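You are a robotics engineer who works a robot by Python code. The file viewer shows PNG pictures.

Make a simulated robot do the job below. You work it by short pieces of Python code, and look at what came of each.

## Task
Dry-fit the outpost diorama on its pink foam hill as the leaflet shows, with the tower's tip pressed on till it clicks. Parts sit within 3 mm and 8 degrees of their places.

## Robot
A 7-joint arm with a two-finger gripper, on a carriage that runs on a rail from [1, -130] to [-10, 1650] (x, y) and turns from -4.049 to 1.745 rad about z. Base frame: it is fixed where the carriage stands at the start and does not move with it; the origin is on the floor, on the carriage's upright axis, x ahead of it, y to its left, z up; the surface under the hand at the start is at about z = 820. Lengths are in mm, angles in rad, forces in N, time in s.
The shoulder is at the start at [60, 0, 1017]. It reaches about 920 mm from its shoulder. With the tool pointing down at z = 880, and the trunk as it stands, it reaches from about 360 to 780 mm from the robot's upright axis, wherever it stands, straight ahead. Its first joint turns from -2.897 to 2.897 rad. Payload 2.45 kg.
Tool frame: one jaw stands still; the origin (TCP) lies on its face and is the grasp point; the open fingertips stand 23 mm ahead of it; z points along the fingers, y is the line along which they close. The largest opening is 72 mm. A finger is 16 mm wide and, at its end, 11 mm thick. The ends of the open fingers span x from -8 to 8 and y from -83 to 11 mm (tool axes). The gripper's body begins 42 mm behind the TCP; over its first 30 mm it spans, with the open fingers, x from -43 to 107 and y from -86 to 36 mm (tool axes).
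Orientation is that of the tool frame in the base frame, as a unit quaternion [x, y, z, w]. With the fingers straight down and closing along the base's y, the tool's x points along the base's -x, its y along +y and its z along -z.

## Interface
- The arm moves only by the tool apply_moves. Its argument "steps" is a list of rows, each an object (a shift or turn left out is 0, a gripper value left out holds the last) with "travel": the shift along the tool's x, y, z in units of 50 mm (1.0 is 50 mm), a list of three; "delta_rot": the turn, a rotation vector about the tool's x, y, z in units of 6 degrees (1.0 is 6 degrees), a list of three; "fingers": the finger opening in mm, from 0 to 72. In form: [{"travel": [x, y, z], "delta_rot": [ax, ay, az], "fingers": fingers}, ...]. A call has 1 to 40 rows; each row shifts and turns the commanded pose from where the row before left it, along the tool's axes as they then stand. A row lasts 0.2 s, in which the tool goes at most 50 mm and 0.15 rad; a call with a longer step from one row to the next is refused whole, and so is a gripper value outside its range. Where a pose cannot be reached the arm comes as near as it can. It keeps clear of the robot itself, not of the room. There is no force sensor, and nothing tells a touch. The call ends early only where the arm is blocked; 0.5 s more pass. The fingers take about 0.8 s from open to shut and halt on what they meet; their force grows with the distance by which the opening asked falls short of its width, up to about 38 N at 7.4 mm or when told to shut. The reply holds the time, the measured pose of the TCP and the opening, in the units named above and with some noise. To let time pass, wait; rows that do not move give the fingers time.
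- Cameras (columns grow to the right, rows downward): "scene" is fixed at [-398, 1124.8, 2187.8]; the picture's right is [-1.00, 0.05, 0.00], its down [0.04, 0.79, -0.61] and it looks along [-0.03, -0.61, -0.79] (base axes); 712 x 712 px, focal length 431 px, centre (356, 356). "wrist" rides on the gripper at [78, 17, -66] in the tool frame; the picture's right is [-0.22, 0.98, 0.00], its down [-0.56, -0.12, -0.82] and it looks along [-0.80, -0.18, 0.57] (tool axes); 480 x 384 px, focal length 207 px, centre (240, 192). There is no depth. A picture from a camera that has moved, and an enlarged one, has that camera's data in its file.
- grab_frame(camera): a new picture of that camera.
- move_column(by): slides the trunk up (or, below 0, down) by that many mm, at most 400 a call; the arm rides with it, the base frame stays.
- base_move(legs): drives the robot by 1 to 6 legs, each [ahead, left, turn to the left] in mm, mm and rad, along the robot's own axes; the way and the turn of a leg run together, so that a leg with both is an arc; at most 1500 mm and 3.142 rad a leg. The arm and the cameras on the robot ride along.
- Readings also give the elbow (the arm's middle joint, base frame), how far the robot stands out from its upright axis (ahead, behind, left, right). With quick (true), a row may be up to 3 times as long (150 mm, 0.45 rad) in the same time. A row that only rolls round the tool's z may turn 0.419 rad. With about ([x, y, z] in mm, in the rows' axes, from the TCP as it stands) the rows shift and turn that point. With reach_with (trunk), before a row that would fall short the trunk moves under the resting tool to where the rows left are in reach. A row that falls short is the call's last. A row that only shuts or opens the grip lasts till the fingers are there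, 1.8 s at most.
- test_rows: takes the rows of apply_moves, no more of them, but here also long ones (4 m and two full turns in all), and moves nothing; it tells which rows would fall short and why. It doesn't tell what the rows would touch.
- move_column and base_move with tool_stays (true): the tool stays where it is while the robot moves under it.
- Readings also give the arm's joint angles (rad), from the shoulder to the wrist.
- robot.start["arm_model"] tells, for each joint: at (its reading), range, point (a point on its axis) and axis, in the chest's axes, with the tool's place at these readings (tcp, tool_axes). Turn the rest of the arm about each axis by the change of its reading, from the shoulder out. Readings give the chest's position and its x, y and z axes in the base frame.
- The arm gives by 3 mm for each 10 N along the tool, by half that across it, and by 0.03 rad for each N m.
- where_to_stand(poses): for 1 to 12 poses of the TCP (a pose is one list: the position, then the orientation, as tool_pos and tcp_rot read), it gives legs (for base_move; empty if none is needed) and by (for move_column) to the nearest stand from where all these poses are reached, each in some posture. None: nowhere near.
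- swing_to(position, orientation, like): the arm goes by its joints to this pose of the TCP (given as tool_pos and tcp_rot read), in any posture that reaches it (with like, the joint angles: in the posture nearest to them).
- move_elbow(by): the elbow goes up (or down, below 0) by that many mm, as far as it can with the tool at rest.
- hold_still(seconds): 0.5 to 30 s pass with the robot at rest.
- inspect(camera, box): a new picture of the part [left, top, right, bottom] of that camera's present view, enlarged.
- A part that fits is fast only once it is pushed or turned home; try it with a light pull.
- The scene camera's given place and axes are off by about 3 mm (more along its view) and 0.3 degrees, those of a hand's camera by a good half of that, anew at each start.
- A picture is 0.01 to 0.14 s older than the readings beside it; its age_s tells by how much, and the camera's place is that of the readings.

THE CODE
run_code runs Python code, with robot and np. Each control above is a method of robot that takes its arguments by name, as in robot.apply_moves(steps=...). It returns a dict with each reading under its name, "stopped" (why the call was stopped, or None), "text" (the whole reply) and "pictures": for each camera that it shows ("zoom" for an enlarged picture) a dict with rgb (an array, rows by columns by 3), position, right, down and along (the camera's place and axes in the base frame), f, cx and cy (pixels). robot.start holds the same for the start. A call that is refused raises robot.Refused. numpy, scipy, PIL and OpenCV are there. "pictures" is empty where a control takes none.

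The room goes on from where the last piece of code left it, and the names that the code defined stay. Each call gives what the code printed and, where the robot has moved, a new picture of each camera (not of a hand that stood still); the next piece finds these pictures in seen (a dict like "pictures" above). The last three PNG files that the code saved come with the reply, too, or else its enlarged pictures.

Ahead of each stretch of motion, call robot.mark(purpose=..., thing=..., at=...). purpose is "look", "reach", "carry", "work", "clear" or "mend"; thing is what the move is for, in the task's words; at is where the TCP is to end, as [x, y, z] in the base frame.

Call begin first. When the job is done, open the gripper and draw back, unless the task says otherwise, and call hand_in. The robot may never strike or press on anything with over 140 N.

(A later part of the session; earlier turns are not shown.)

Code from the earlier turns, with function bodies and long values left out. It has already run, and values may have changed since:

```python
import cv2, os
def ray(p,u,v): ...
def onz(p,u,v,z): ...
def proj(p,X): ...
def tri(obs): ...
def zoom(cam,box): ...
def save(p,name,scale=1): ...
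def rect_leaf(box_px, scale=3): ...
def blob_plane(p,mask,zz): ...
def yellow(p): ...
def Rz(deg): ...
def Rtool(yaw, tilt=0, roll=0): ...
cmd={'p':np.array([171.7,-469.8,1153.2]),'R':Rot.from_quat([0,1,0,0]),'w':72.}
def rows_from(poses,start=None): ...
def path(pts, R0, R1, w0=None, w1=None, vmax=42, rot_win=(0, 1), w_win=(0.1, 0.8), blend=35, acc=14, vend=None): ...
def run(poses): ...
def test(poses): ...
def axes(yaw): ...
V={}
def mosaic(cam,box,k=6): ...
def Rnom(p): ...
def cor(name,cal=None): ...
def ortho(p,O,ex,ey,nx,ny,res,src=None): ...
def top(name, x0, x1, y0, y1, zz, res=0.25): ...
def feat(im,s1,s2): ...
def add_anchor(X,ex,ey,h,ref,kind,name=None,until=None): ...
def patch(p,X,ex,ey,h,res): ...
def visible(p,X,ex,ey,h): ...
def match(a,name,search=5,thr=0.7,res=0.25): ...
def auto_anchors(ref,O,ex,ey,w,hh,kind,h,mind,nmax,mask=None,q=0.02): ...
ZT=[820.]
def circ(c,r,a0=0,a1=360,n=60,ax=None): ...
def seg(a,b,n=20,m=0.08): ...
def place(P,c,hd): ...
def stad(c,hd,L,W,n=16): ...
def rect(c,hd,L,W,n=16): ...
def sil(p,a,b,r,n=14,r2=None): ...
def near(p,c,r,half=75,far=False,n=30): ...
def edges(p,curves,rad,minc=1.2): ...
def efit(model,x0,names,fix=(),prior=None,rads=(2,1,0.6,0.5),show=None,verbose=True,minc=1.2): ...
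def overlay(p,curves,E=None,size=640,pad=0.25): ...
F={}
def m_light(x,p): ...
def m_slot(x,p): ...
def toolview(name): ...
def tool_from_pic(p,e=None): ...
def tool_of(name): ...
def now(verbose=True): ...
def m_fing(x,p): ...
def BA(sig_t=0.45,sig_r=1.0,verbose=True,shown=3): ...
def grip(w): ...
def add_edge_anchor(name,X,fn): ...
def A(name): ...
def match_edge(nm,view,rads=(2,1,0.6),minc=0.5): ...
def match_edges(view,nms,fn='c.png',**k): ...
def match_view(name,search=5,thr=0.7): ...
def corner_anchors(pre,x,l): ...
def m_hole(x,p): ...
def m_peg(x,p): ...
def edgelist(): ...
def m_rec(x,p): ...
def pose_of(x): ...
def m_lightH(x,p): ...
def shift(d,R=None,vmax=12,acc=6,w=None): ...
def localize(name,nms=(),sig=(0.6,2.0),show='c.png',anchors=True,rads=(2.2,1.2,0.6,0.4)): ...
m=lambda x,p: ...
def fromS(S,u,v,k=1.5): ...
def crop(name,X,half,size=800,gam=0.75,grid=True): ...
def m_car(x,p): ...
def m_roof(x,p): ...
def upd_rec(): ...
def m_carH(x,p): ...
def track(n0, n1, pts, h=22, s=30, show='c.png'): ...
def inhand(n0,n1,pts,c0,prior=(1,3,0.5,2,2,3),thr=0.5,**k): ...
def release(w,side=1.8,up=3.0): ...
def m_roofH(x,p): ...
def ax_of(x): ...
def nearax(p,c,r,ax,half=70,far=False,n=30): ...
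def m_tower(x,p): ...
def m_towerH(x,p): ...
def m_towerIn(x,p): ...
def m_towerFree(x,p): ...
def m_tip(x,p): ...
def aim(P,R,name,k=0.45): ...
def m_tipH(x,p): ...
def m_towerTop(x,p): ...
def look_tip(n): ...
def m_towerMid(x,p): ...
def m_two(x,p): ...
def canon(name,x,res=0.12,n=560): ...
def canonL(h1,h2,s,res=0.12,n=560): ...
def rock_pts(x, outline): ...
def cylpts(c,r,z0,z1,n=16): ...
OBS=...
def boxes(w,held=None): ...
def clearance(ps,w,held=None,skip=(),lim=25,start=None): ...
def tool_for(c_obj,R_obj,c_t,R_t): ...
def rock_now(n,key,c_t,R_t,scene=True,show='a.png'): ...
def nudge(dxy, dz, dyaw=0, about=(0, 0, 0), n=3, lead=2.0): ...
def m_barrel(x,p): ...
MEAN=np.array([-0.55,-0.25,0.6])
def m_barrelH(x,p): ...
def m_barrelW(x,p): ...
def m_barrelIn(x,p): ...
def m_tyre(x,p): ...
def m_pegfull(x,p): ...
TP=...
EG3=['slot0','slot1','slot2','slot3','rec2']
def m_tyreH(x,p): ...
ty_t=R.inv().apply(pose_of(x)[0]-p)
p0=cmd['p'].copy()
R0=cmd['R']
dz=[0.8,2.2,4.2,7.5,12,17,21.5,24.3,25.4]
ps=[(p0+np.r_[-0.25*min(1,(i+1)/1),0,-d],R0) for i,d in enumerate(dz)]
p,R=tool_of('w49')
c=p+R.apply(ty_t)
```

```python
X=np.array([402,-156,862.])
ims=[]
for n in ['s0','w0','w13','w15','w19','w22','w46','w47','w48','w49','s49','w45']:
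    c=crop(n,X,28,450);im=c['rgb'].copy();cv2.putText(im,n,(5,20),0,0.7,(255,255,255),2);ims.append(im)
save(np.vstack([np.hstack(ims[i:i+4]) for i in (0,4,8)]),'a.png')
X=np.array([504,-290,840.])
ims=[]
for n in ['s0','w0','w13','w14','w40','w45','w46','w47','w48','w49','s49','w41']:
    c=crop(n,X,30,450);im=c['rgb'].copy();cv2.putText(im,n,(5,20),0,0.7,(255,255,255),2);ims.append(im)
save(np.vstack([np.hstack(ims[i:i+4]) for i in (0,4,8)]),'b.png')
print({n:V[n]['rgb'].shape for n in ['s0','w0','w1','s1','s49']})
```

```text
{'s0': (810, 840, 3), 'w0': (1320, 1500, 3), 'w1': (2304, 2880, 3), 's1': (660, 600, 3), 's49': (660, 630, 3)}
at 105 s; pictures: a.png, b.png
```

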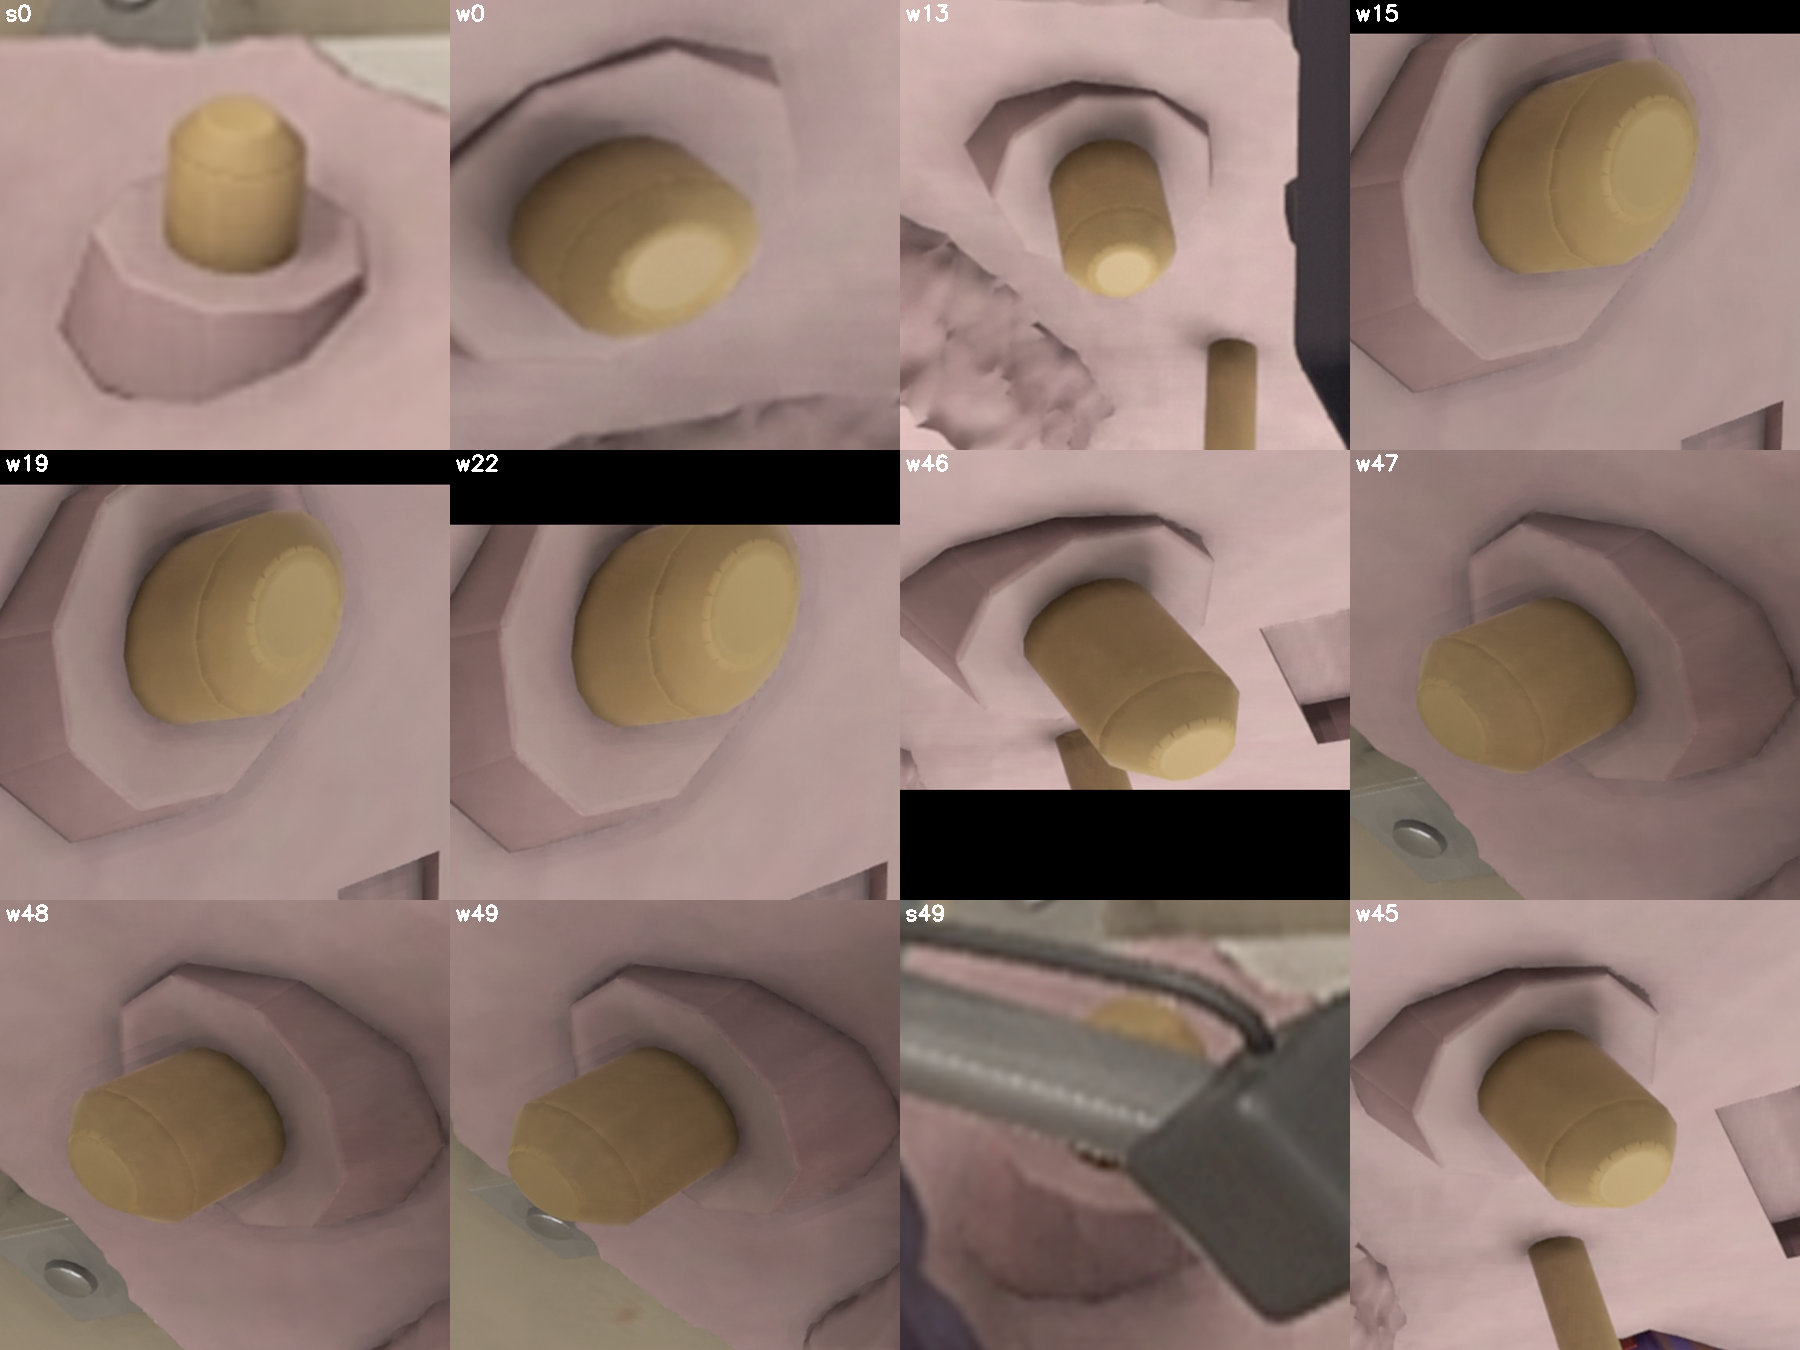

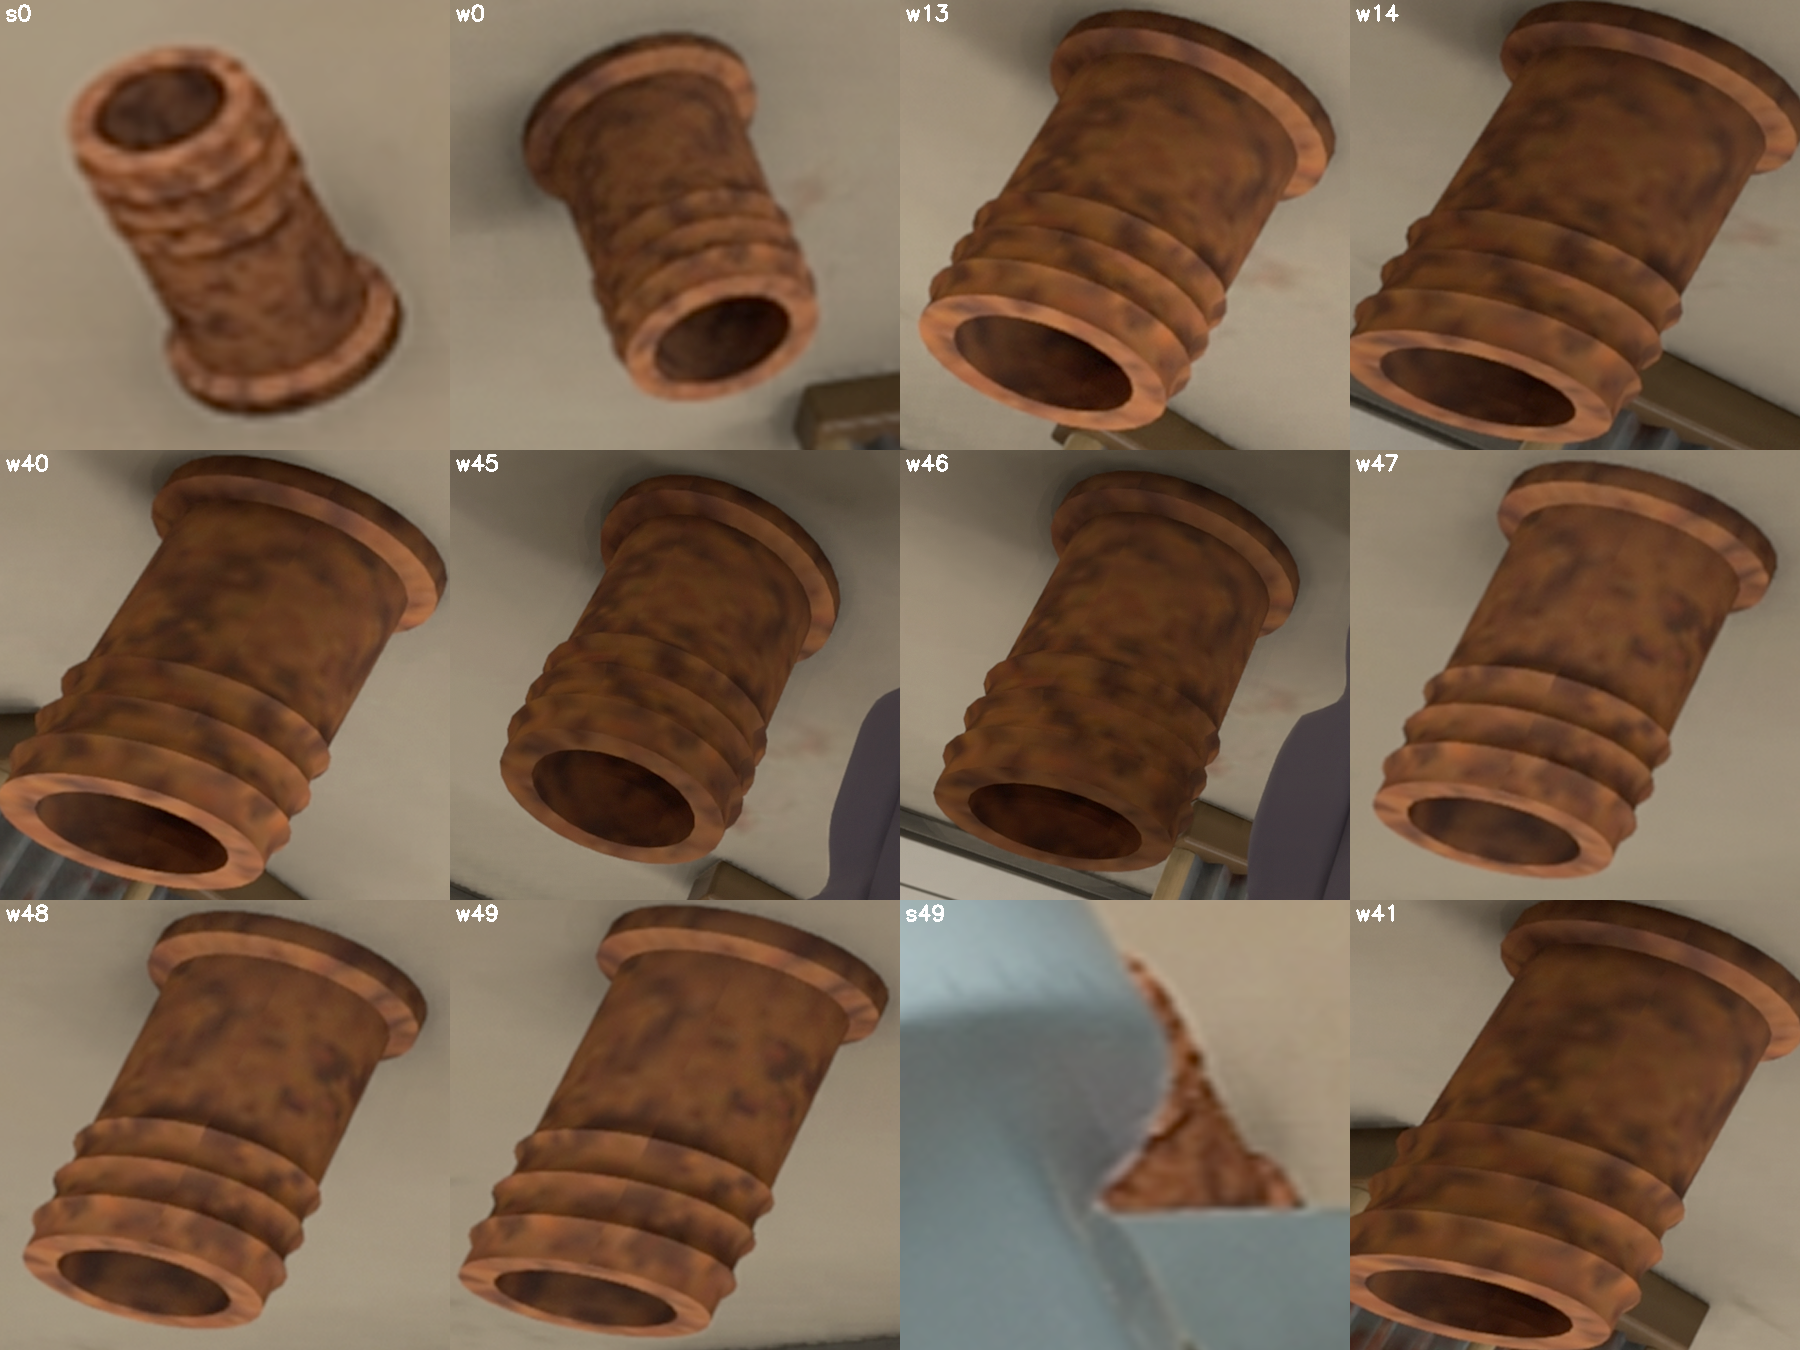

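```python
BA(sig_t=0.6,sig_r=1.5)
X=np.array([402,-156,862.])
cs={n:crop(n,X,28,450) for n in ['s0','w0','w13','w15','w19','w46','w47','w48','w49','w45']}
top_=tri([(cs['s0'],238,118),(cs['w0'],678-450,270),(cs['w13'],1122-900,271),(cs['w15'],1655-1350,155),(cs['w46'],1194-900,750-450),(cs['w48'],102,1170-900),(cs['w45'],1636-1350,1178-900)])
print(top_)
base_=tri([(cs['s0'],234,230),(cs['w13'],1104-900,185),(cs['w46'],1090-900,640-450),(cs['w48'],225,1120-900),(cs['w45'],1542-1350,1088-900)])
print(base_)
ax=top_[0]-base_[0];print(ax,np.linalg.norm(ax),np.degrees(np.arccos(ax[2]/np.linalg.norm(ax))),np.degrees(np.arctan2(ax[1],ax[0])))
X2=np.array([504,-290,840.])
c2={n:crop(n,X2,30,450) for n in ['s0','w0','w13','w45','w46','w47']}
print(tri([(c2['s0'],160,105),(c2['w0'],722-450,338),(c2['w13'],1043-900,362),(c2['w45'],614-450,797-450),(c2['w47'],1494-1350,830-450)]))
```

```text
cost 1336 n 3797 scene [-0.65 -1.96 -2.62 -0.3   2.71 -3.27] wrist [ 1.02  0.16 -0.45 -0.26 -0.51 -0.35] zt 821.26
  w47 46 med px 0.14 p90 0.46 [ 0.29 -0.5  -0.69 -0.28 -0.42 -0.24]
  w48 41 med px 0.16 p90 0.48 [-0.53 -1.17 -0.21  1.1  -0.88 -1.7 ]
  w49 21 med px 0.17 p90 0.55 [-0.94 -0.54 -0.27 -1.17 -0.52 -0.89]
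(array([ 397.99, -162.53,  872.43]), [np.float64(0.30669991031871885), np.float64(0.2742012739791711), np.float64(0.38052020047690327), np.float64(0.33890003449854517), np.float64(0.09403821564453023), np.float64(0.21204768056089482), np.float64(0.24514898331547733)])
(array([ 403.55, -158.97,  858.12]), [np.float64(0.36723969221450764), np.float64(0.4807498075218233), np.float64(0.555363031073285), np.float64(0.2619230264276102), np.float64(0.03123689772214363)])
[-5.56 -3.56 14.31] 15.758833455511597 24.76606741849947 -147.41313479761718
(array([ 503.73, -290.06,  858.99]), [np.float64(0.37112027056524766), np.float64(0.27786713198158447), np.float64(0.05581798591710704), np.float64(0.1614845758319811), np.float64(0.1335239505798806)])
at 105 s; pictures: none, as the robot has not moved
```

```python
def m_ppeg(x,p):
    c=np.array([x['x'],x['y'],x['z']]);up=ax_of(x)
    o=sil(p,c+up*1,c+up*(x['hs']-0.7),x['r'],12)+[nearax(p,c,x['r'],up,70)]
    if p['cam']=='wrist': o+=[nearax(p,c+up*x['hs'],x['r'],up,60),nearax(p,c+up*x['h'],x['rt'],up,60)]
    return o
a=np.array([-5.56,-3.56,14.31]);a/=np.linalg.norm(a);rv=np.cross([0,0,1],a);rv=np.degrees(rv/np.linalg.norm(rv)*np.arccos(a[2]))
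x0=dict(x=403.55,y=-158.97,z=858.12,rx=rv[0],ry=rv[1],r=6.7,hs=11.5,h=15.7,rt=4.0)
PP=efit(m_ppeg,x0,['s0','w13','w15','w19','w45','w46','w47','w48','w49'],rads=(1.2,0.8,0.5,0.35),minc=0.4)
ims=[overlay(cor(n),m_ppeg(PP,cor(n)),edges(cor(n),m_ppeg(PP,cor(n)),0.35,0.4)) for n in ['s0','w13','w15','w45','w46','w48']]
print([i.shape for i in ims])
save(np.vstack([np.hstack(ims[:3]),np.hstack(ims[3:])]),'a.png')
up=ax_of(PP);print(up,np.degrees(np.arccos(up[2])),np.degrees(np.arctan2(up[1],up[0])))
def m_pipe(x,p):
    c=np.array([x['x'],x['y'],x['z']]);up=ax_of(x)
    o=sil(p,c+up*7,c+up*19,x['r'],12)+[circ(c+up*x['h'],x['ri'],0,350,36,up),nearax(p,c+up*x['h'],x['rt'],up,80,far=True),nearax(p,c,x['rf'],up,70),nearax(p,c+up*x['hf'],x['rf'],up,70)]
    return o
x0=dict(x=503.73,y=-290.06,z=ZT[0],h=37.8,r=10.5,ri=7.5,rt=10.5,rf=13,hf=2.5)
PI=efit(m_pipe,x0,['s0','w0','w13','w14','w45','w47','w48'],fix=('z',),rads=(1.5,0.8,0.5,0.35),minc=0.4)
ims=[overlay(cor(n),m_pipe(PI,cor(n)),edges(cor(n),m_pipe(PI,cor(n)),0.35,0.4)) for n in ['s0','w0','w13','w14','w45','w48']]
save(np.vstack([np.hstack(ims[:3]),np.hstack(ims[3:])]),'b.png')
```

```text
x=403.93(0.03) y=-158.46(0.03) z=857.24(0.03) rx=13.64(0.11) ry=-19.51(0.12) r=6.95(0.02) hs=13.14(0.03) h=17.05(0.07) rt=3.88(0.05) | n 964 med 0.45
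[(640, 640, 3), (640, 640, 3), (640, 640, 3), (640, 640, 3), (640, 640, 3), (640, 640, 3)]
[-0.33 -0.23  0.91] 23.80720770717433 -145.04976860343453
x=504.08(0.02) y=-289.63(0.01) h=37.95(0.02) r=10.38(0.02) ri=7.42(0.02) rt=10.26(0.04) rf=12.84(0.03) hf=2.80(0.03) | n 1051 med 0.41
at 105 s; pictures: a.png, b.png
```

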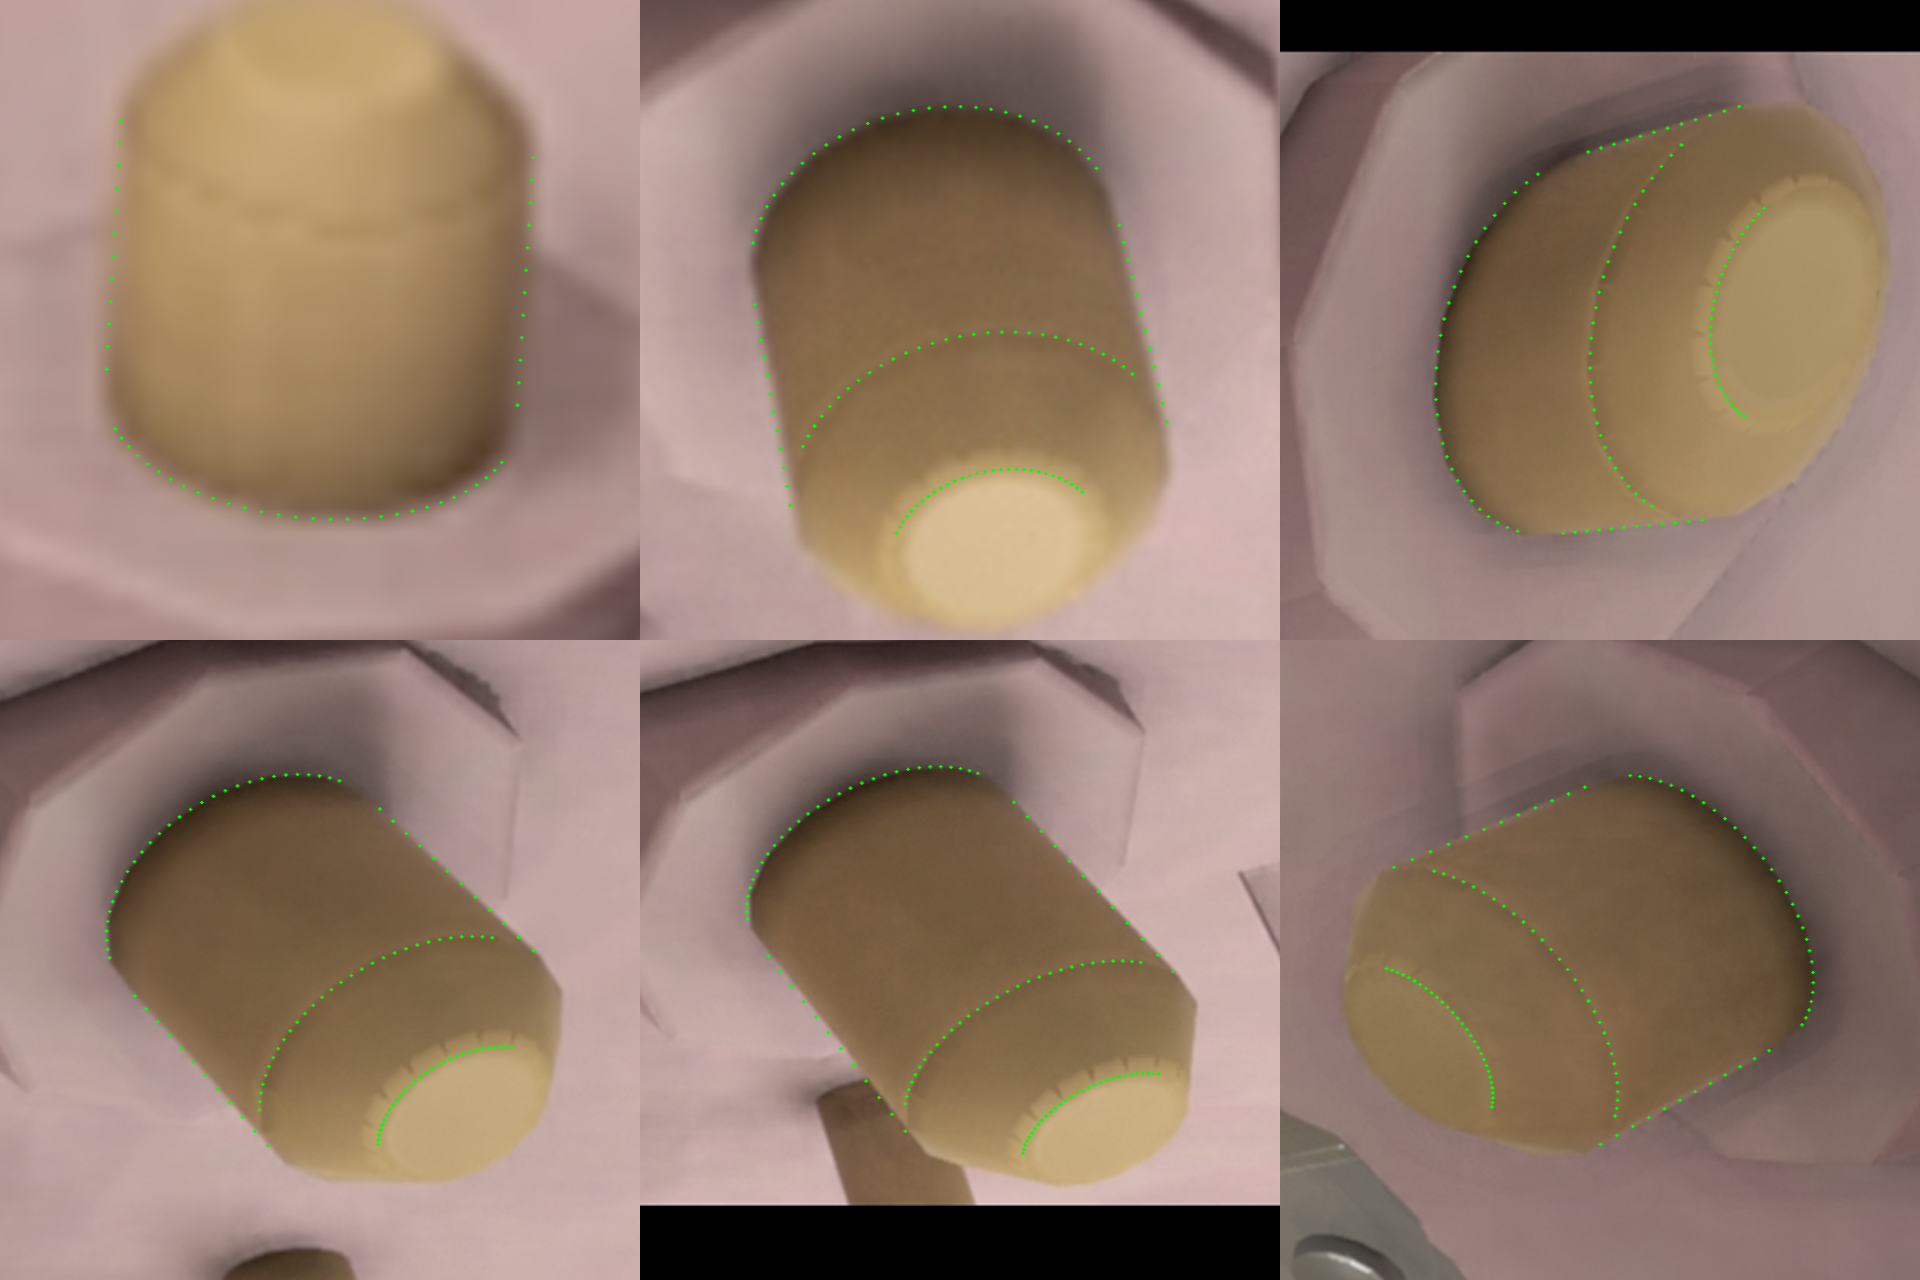

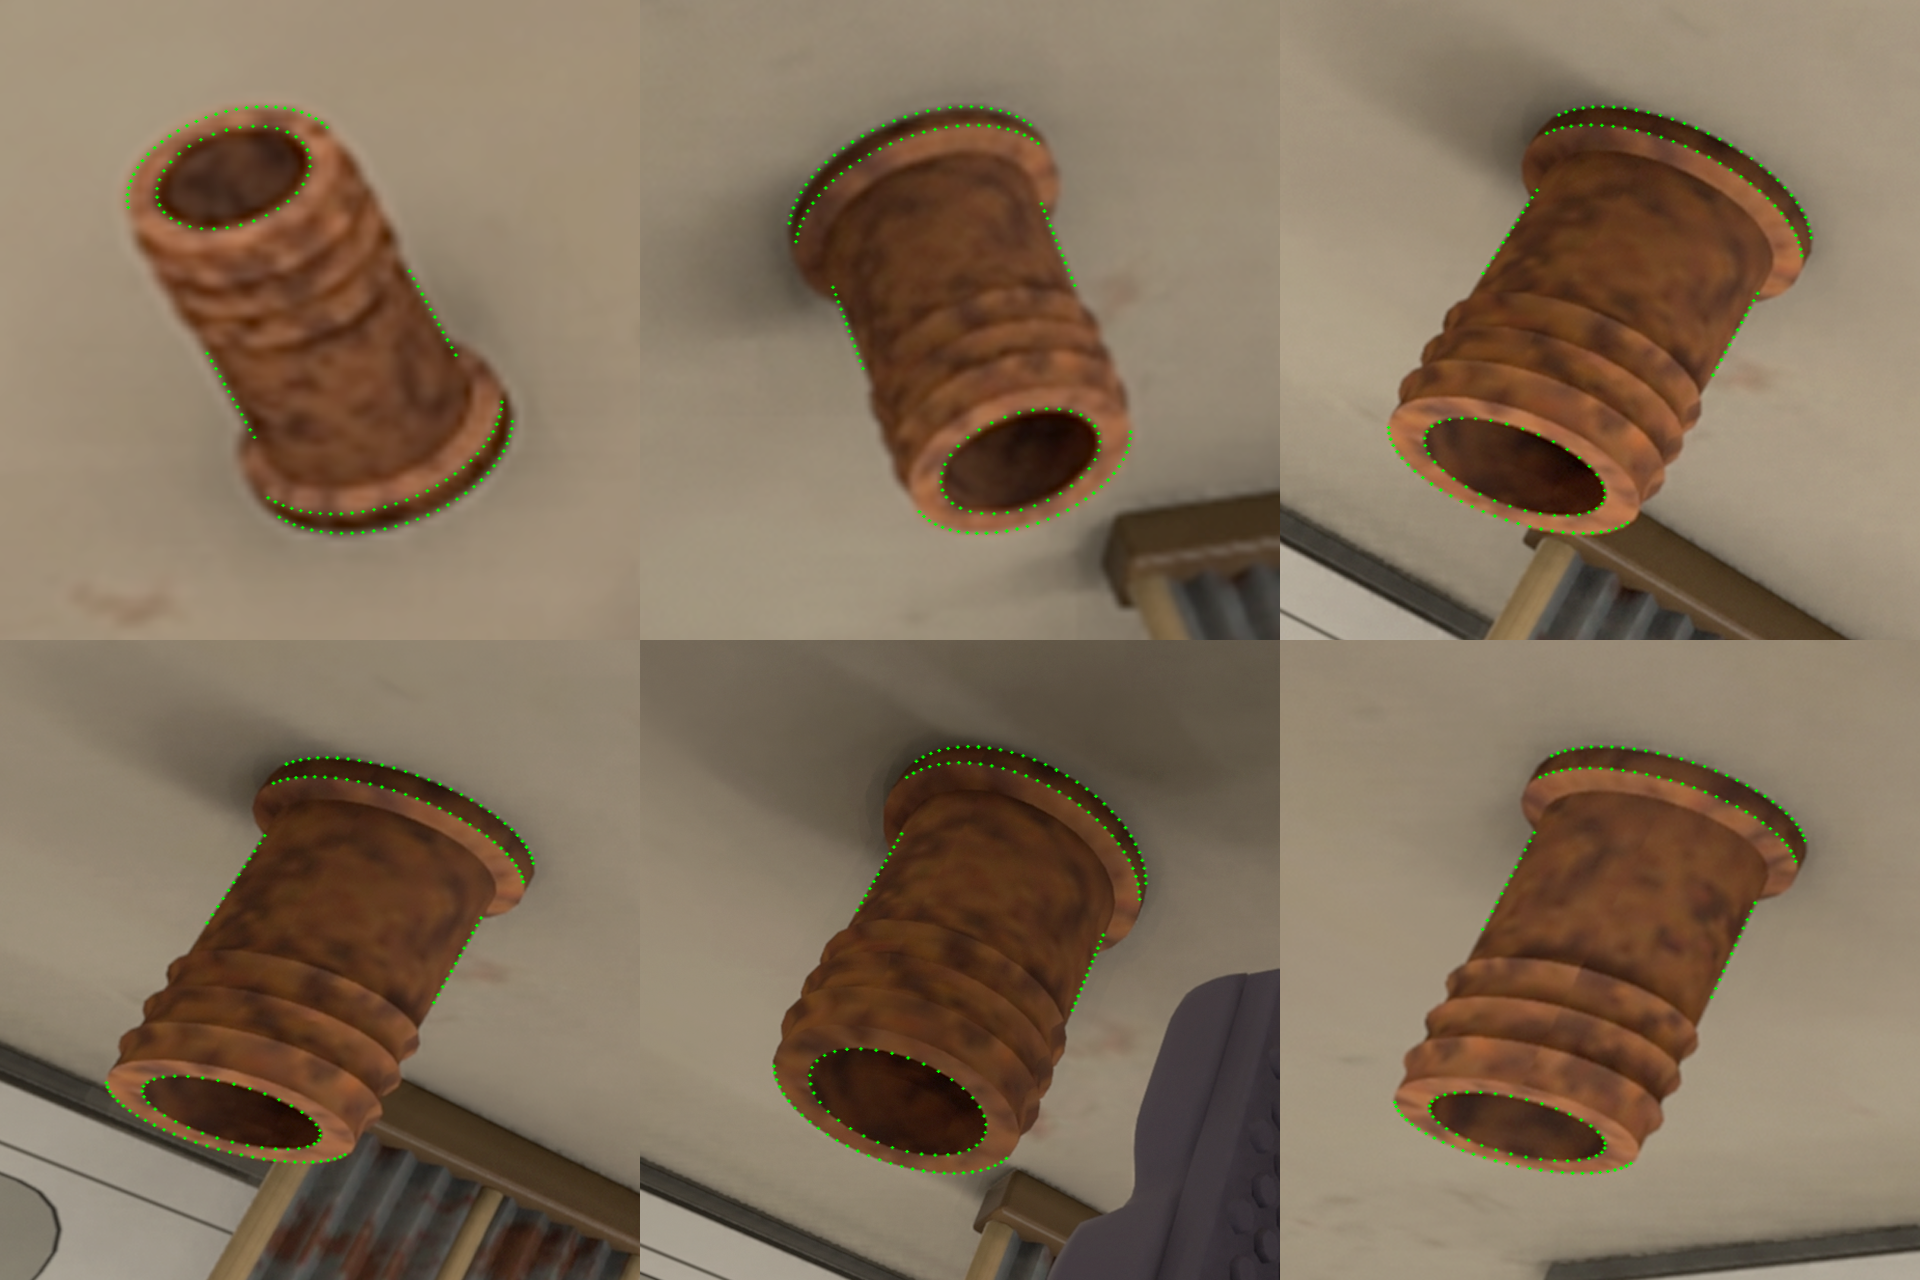

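```python
F['ppeg']=PP;F['pipe']=PI
L=mosaic('scene',[10,232,128,358]);V['sleaf']=L
save(L,'a.png',2)
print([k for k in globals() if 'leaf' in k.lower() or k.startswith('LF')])
save(V['w1'],'b.png',0.6)
X=np.array([565,-237,838.])
ims=[]
for n in ['s0','w0','w1','w13','w14','w40','w45','w46','w47','w48','w49','w41']:
    c=crop(n,X,42,450);im=c['rgb'].copy();cv2.putText(im,n,(5,20),0,0.7,(255,255,255),2);ims.append(im)
save(np.vstack([np.hstack(ims[i:i+4]) for i in (0,4,8)]),'c.png')
```

```text
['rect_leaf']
at 105 s; pictures: a.png, b.png, c.png
```

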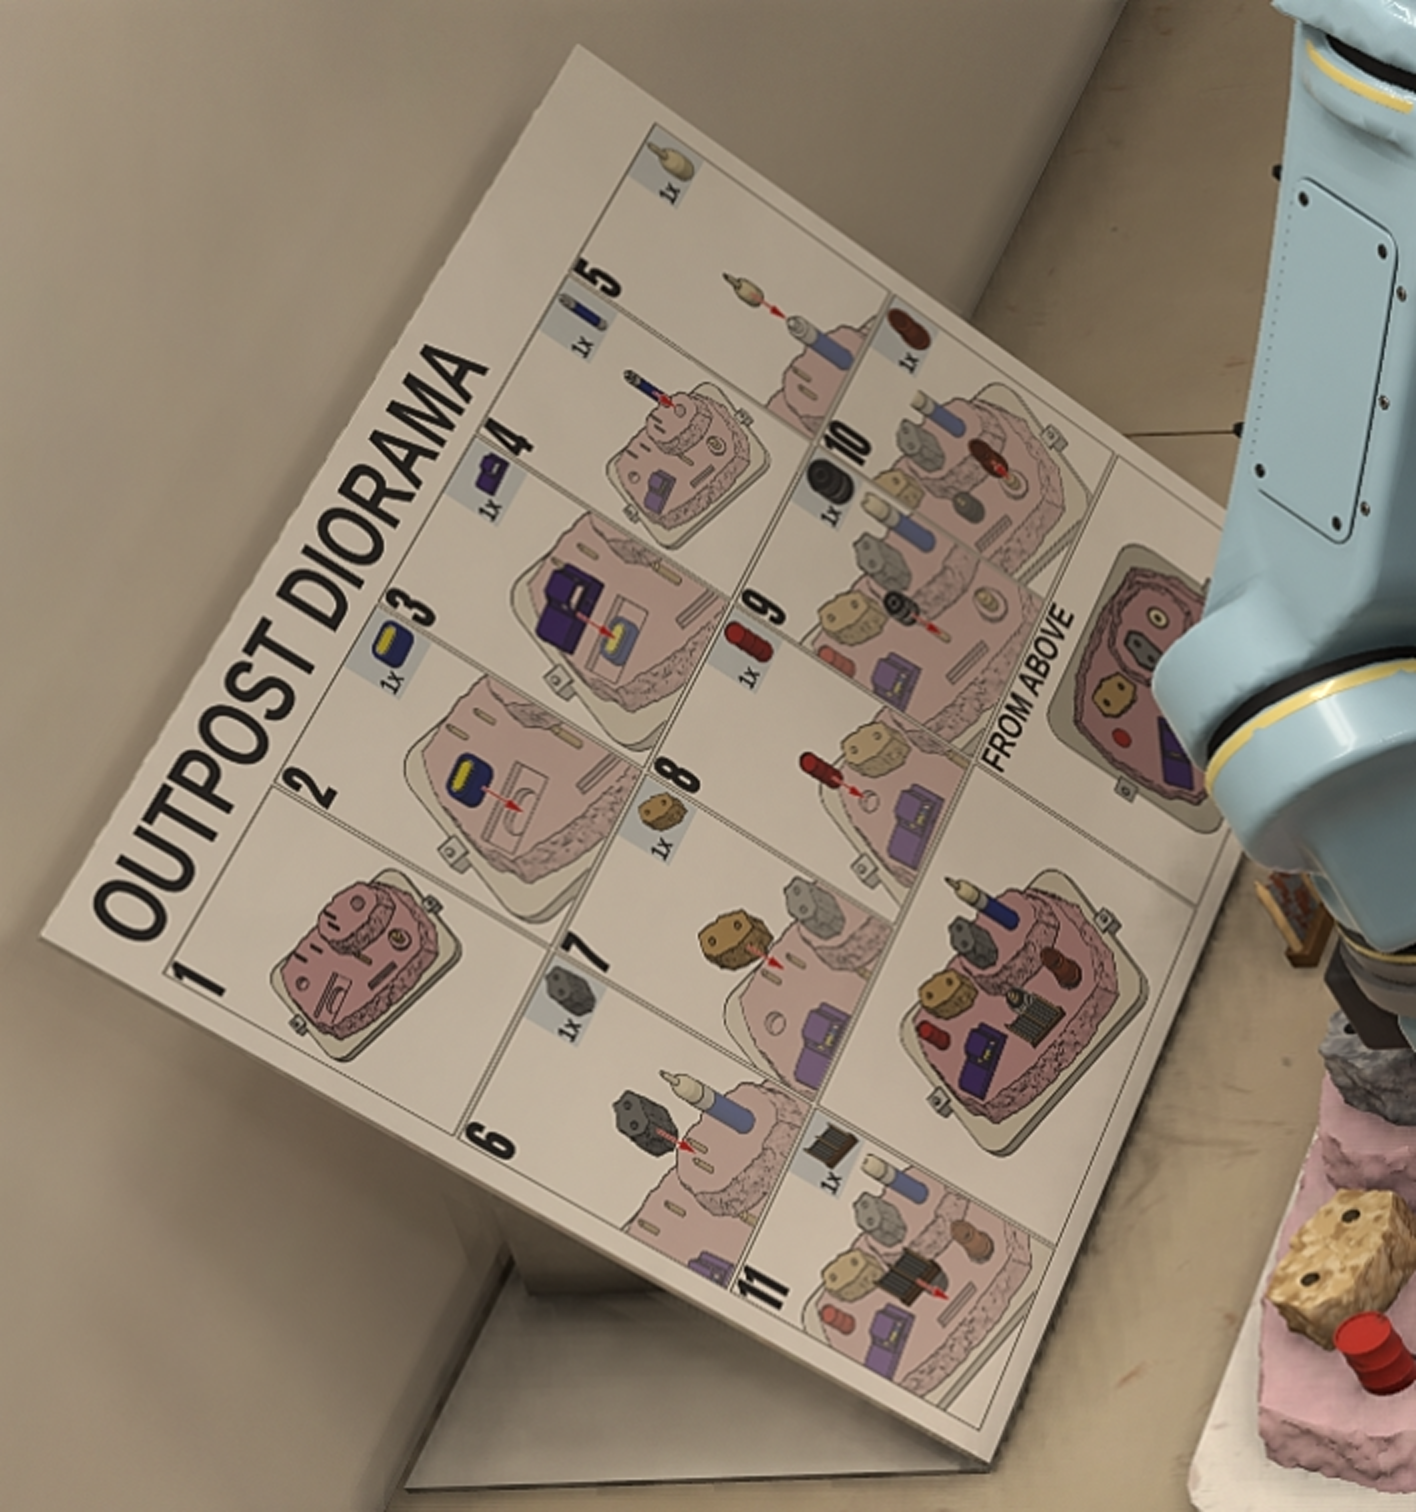

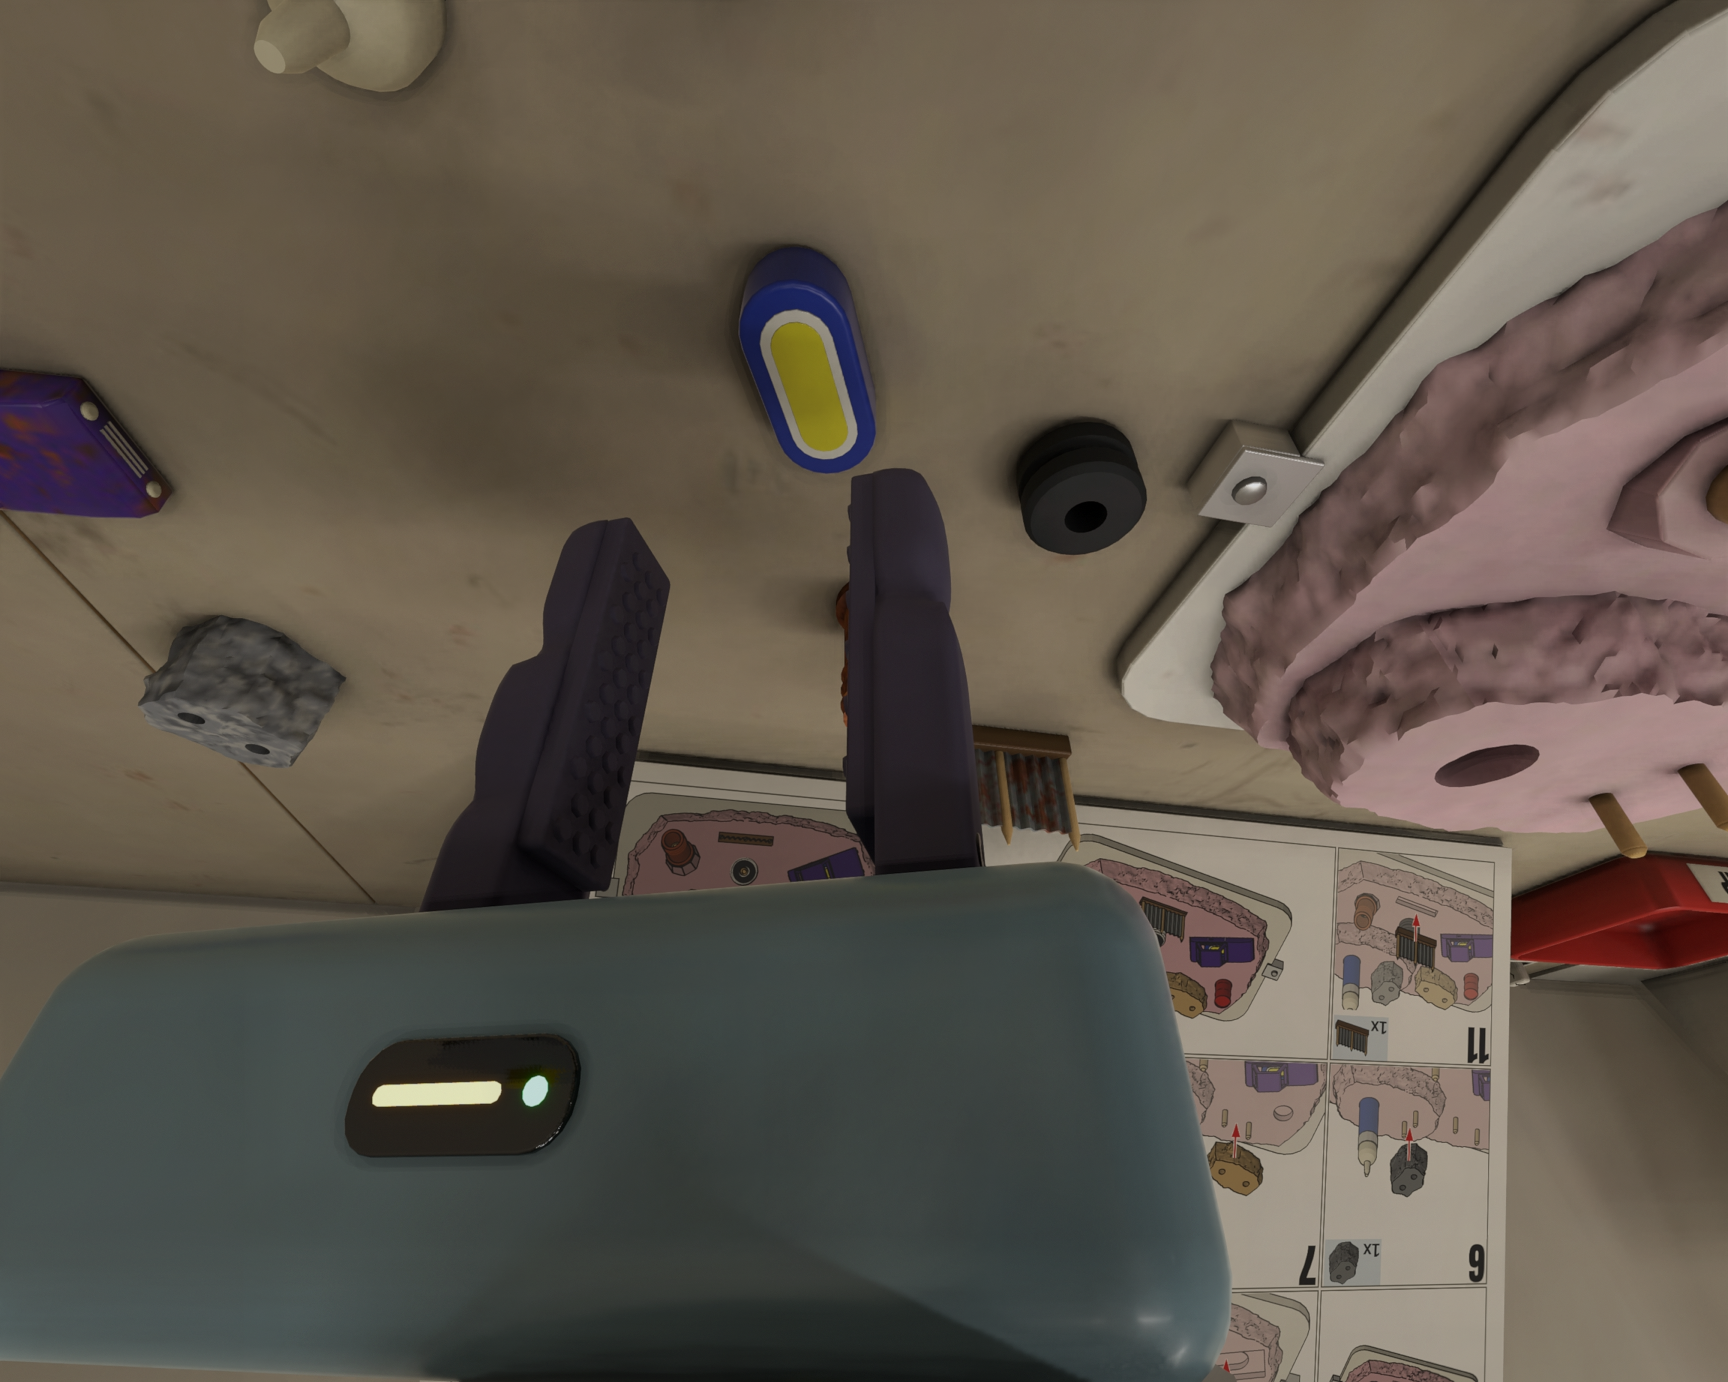

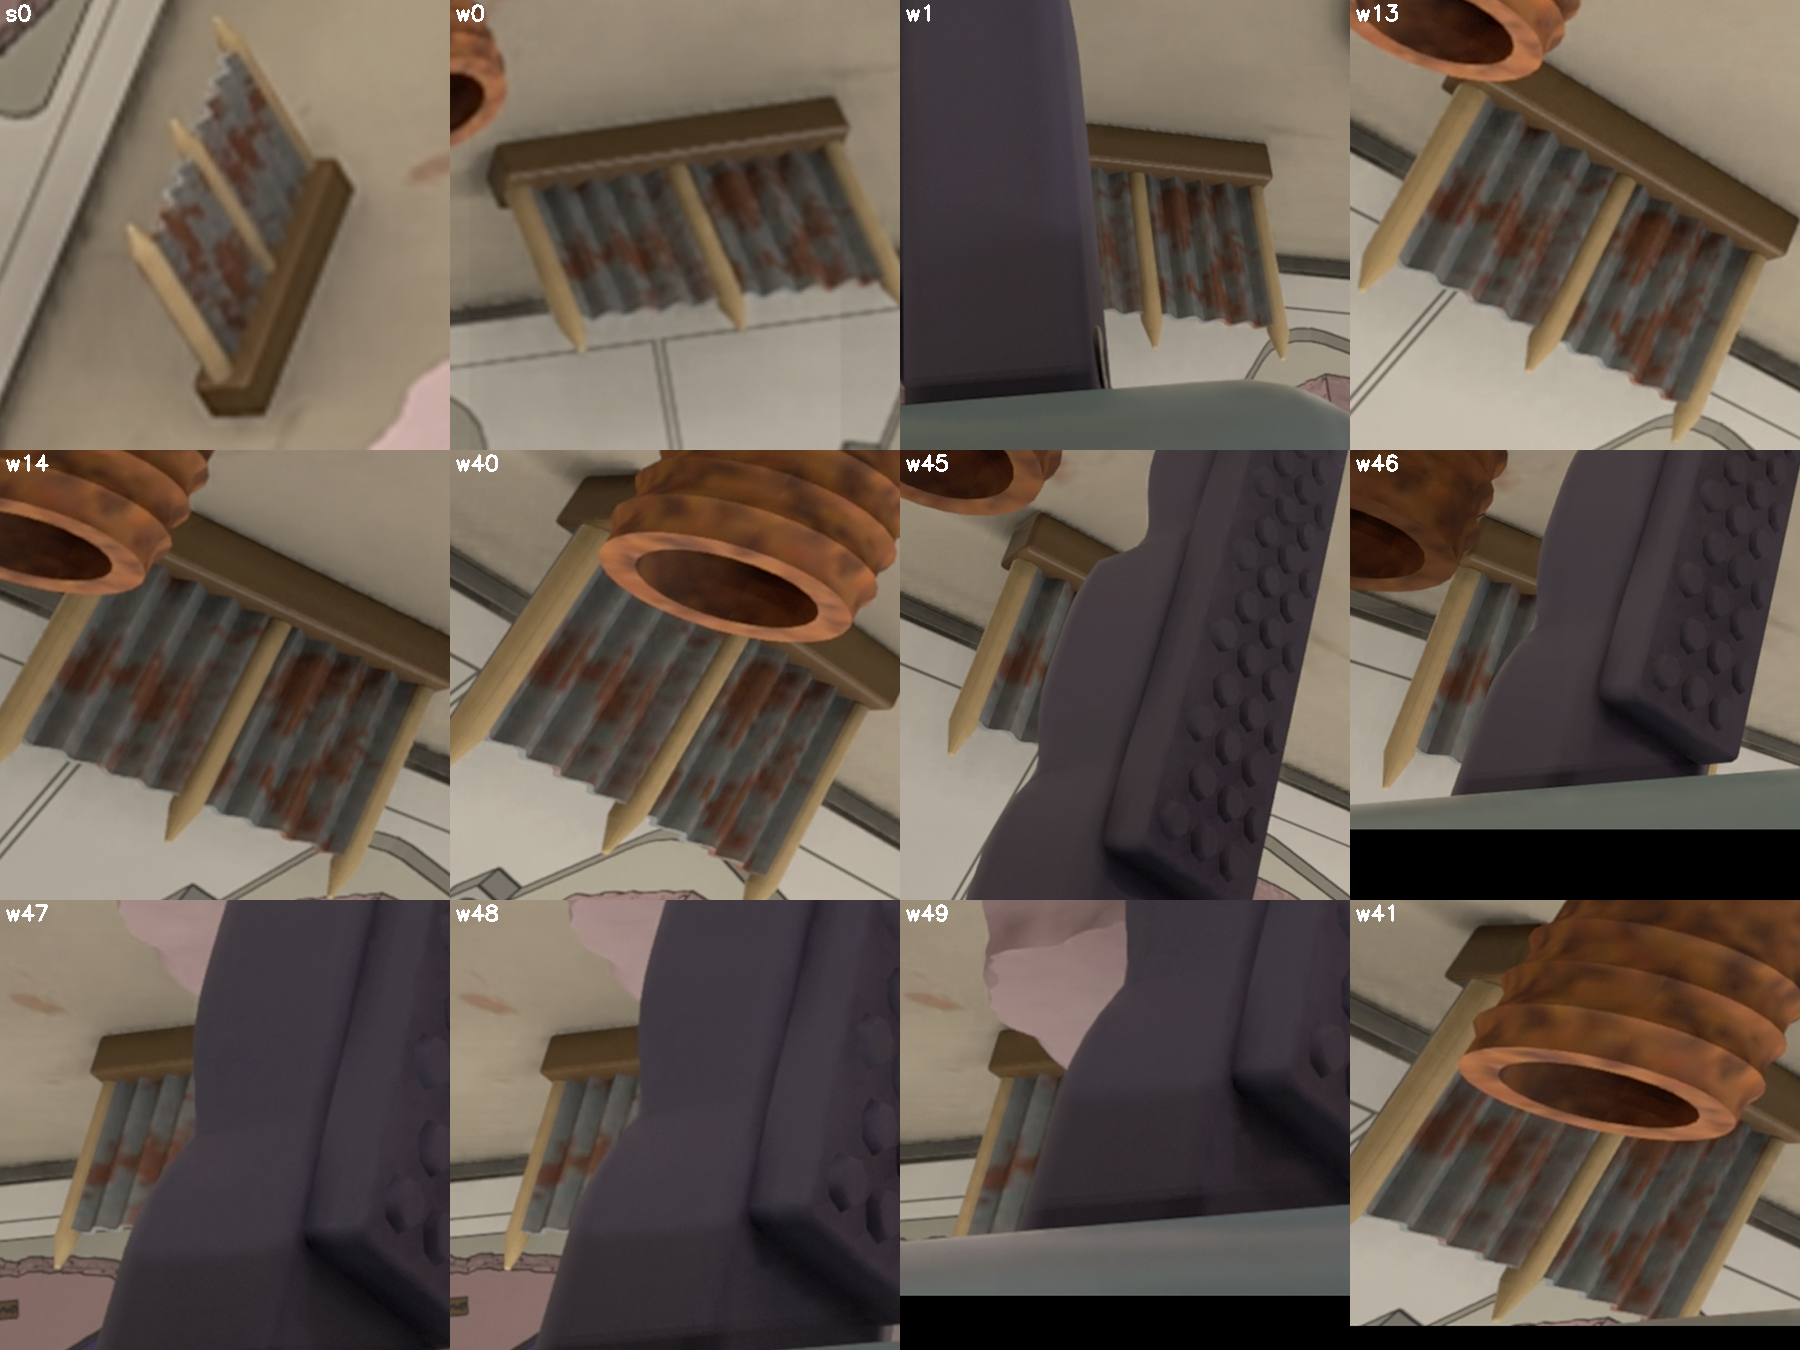

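```python
OBS['tyre']=cylpts([415.5,-96.8],12.8,850,867)
OBS['pipe']=cylpts([PI['x'],PI['y']],11.5,822,859.2)
pc=np.array([PP['x'],PP['y'],PP['z']]);pu=ax_of(PP)
OBS['pegs']=np.vstack([circ(pc+pu*h,7,0,360,16,pu) for h in (0,4,8,13,17)]+[circ(pc-pu*h,14+h*0.3,0,360,24,pu) for h in (0,4,8)]+[cylpts([415.3,-96.7],3.7,866,874)])
YAWP=215
Rp=Rtool(YAWP);ex,ey=axes(YAWP)
Ph=np.r_[PI['x'],PI['y'],890]+ey*12.9-MEAN
p0=cmd['p'].copy()
rel=[(p0+[0,1.5,0.3],cmd['R'],33),(p0+[0,3,2],cmd['R'],33)]
ps=path([rel[-1][0],[414,-81,928],[418,-200,938],Ph+[-12,12,28],Ph],cmd['R'],Rp,rot_win=(0.2,0.9),blend=[22,50,25])
clearance(rel+ps,33,lim=20)
print(len(ps));test(rel+ps)
# later pose
Rq=Rtool(YAWP,-23.8);print(Rq.apply([0,0,-1]),pu)
pipe_t=np.array([0,-11.3,39.5])
Pq=pc-Rq.apply(pipe_t);print(Pq)
ps2=path([Ph,Ph+[0,0,30],Pq+pu*60,Pq+pu*25,Pq],Rp,Rq,rot_win=(0.15,0.7))
clearance(ps2,23,lim=30,start=(Ph,Rp))
print(robot.test_rows(steps=rows_from(rel+ps[1::2]+[ps[-1]]+ps2))['text'])
```

```text
{('pipe', 'fix'): 7.3, ('pipe', 'mov'): 11.4, ('tyre', 'fix'): 0.3, ('tyre', 'mov'): 4.6, ('pegs', 'fix'): 9.2, ('pegs', 'mov'): 10.2, ('car', 'fix'): 12.3, ('upper', 'fix'): 16.3, ('upper', 'mov'): 6.6, ('grey', 'motor'): 18.5, ('hill', 'fix'): 2.5, ('hill', 'mov'): 2.5}
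11
every row is in reach
[-0.33 -0.23  0.91] [-0.33 -0.23  0.91]
[ 384.39 -158.34  893.38]
{('pipe', 'fix'): 9.7, ('pipe', 'mov'): 9.6, ('pegs', 'fix'): 4.3, ('pegs', 'mov'): 4.8, ('upper', 'mov'): 24.5, ('hill', 'fix'): 19.1, ('hill', 'mov'): 19.1}
every row is in reach
at 105 s; pictures: scene, wrist
```

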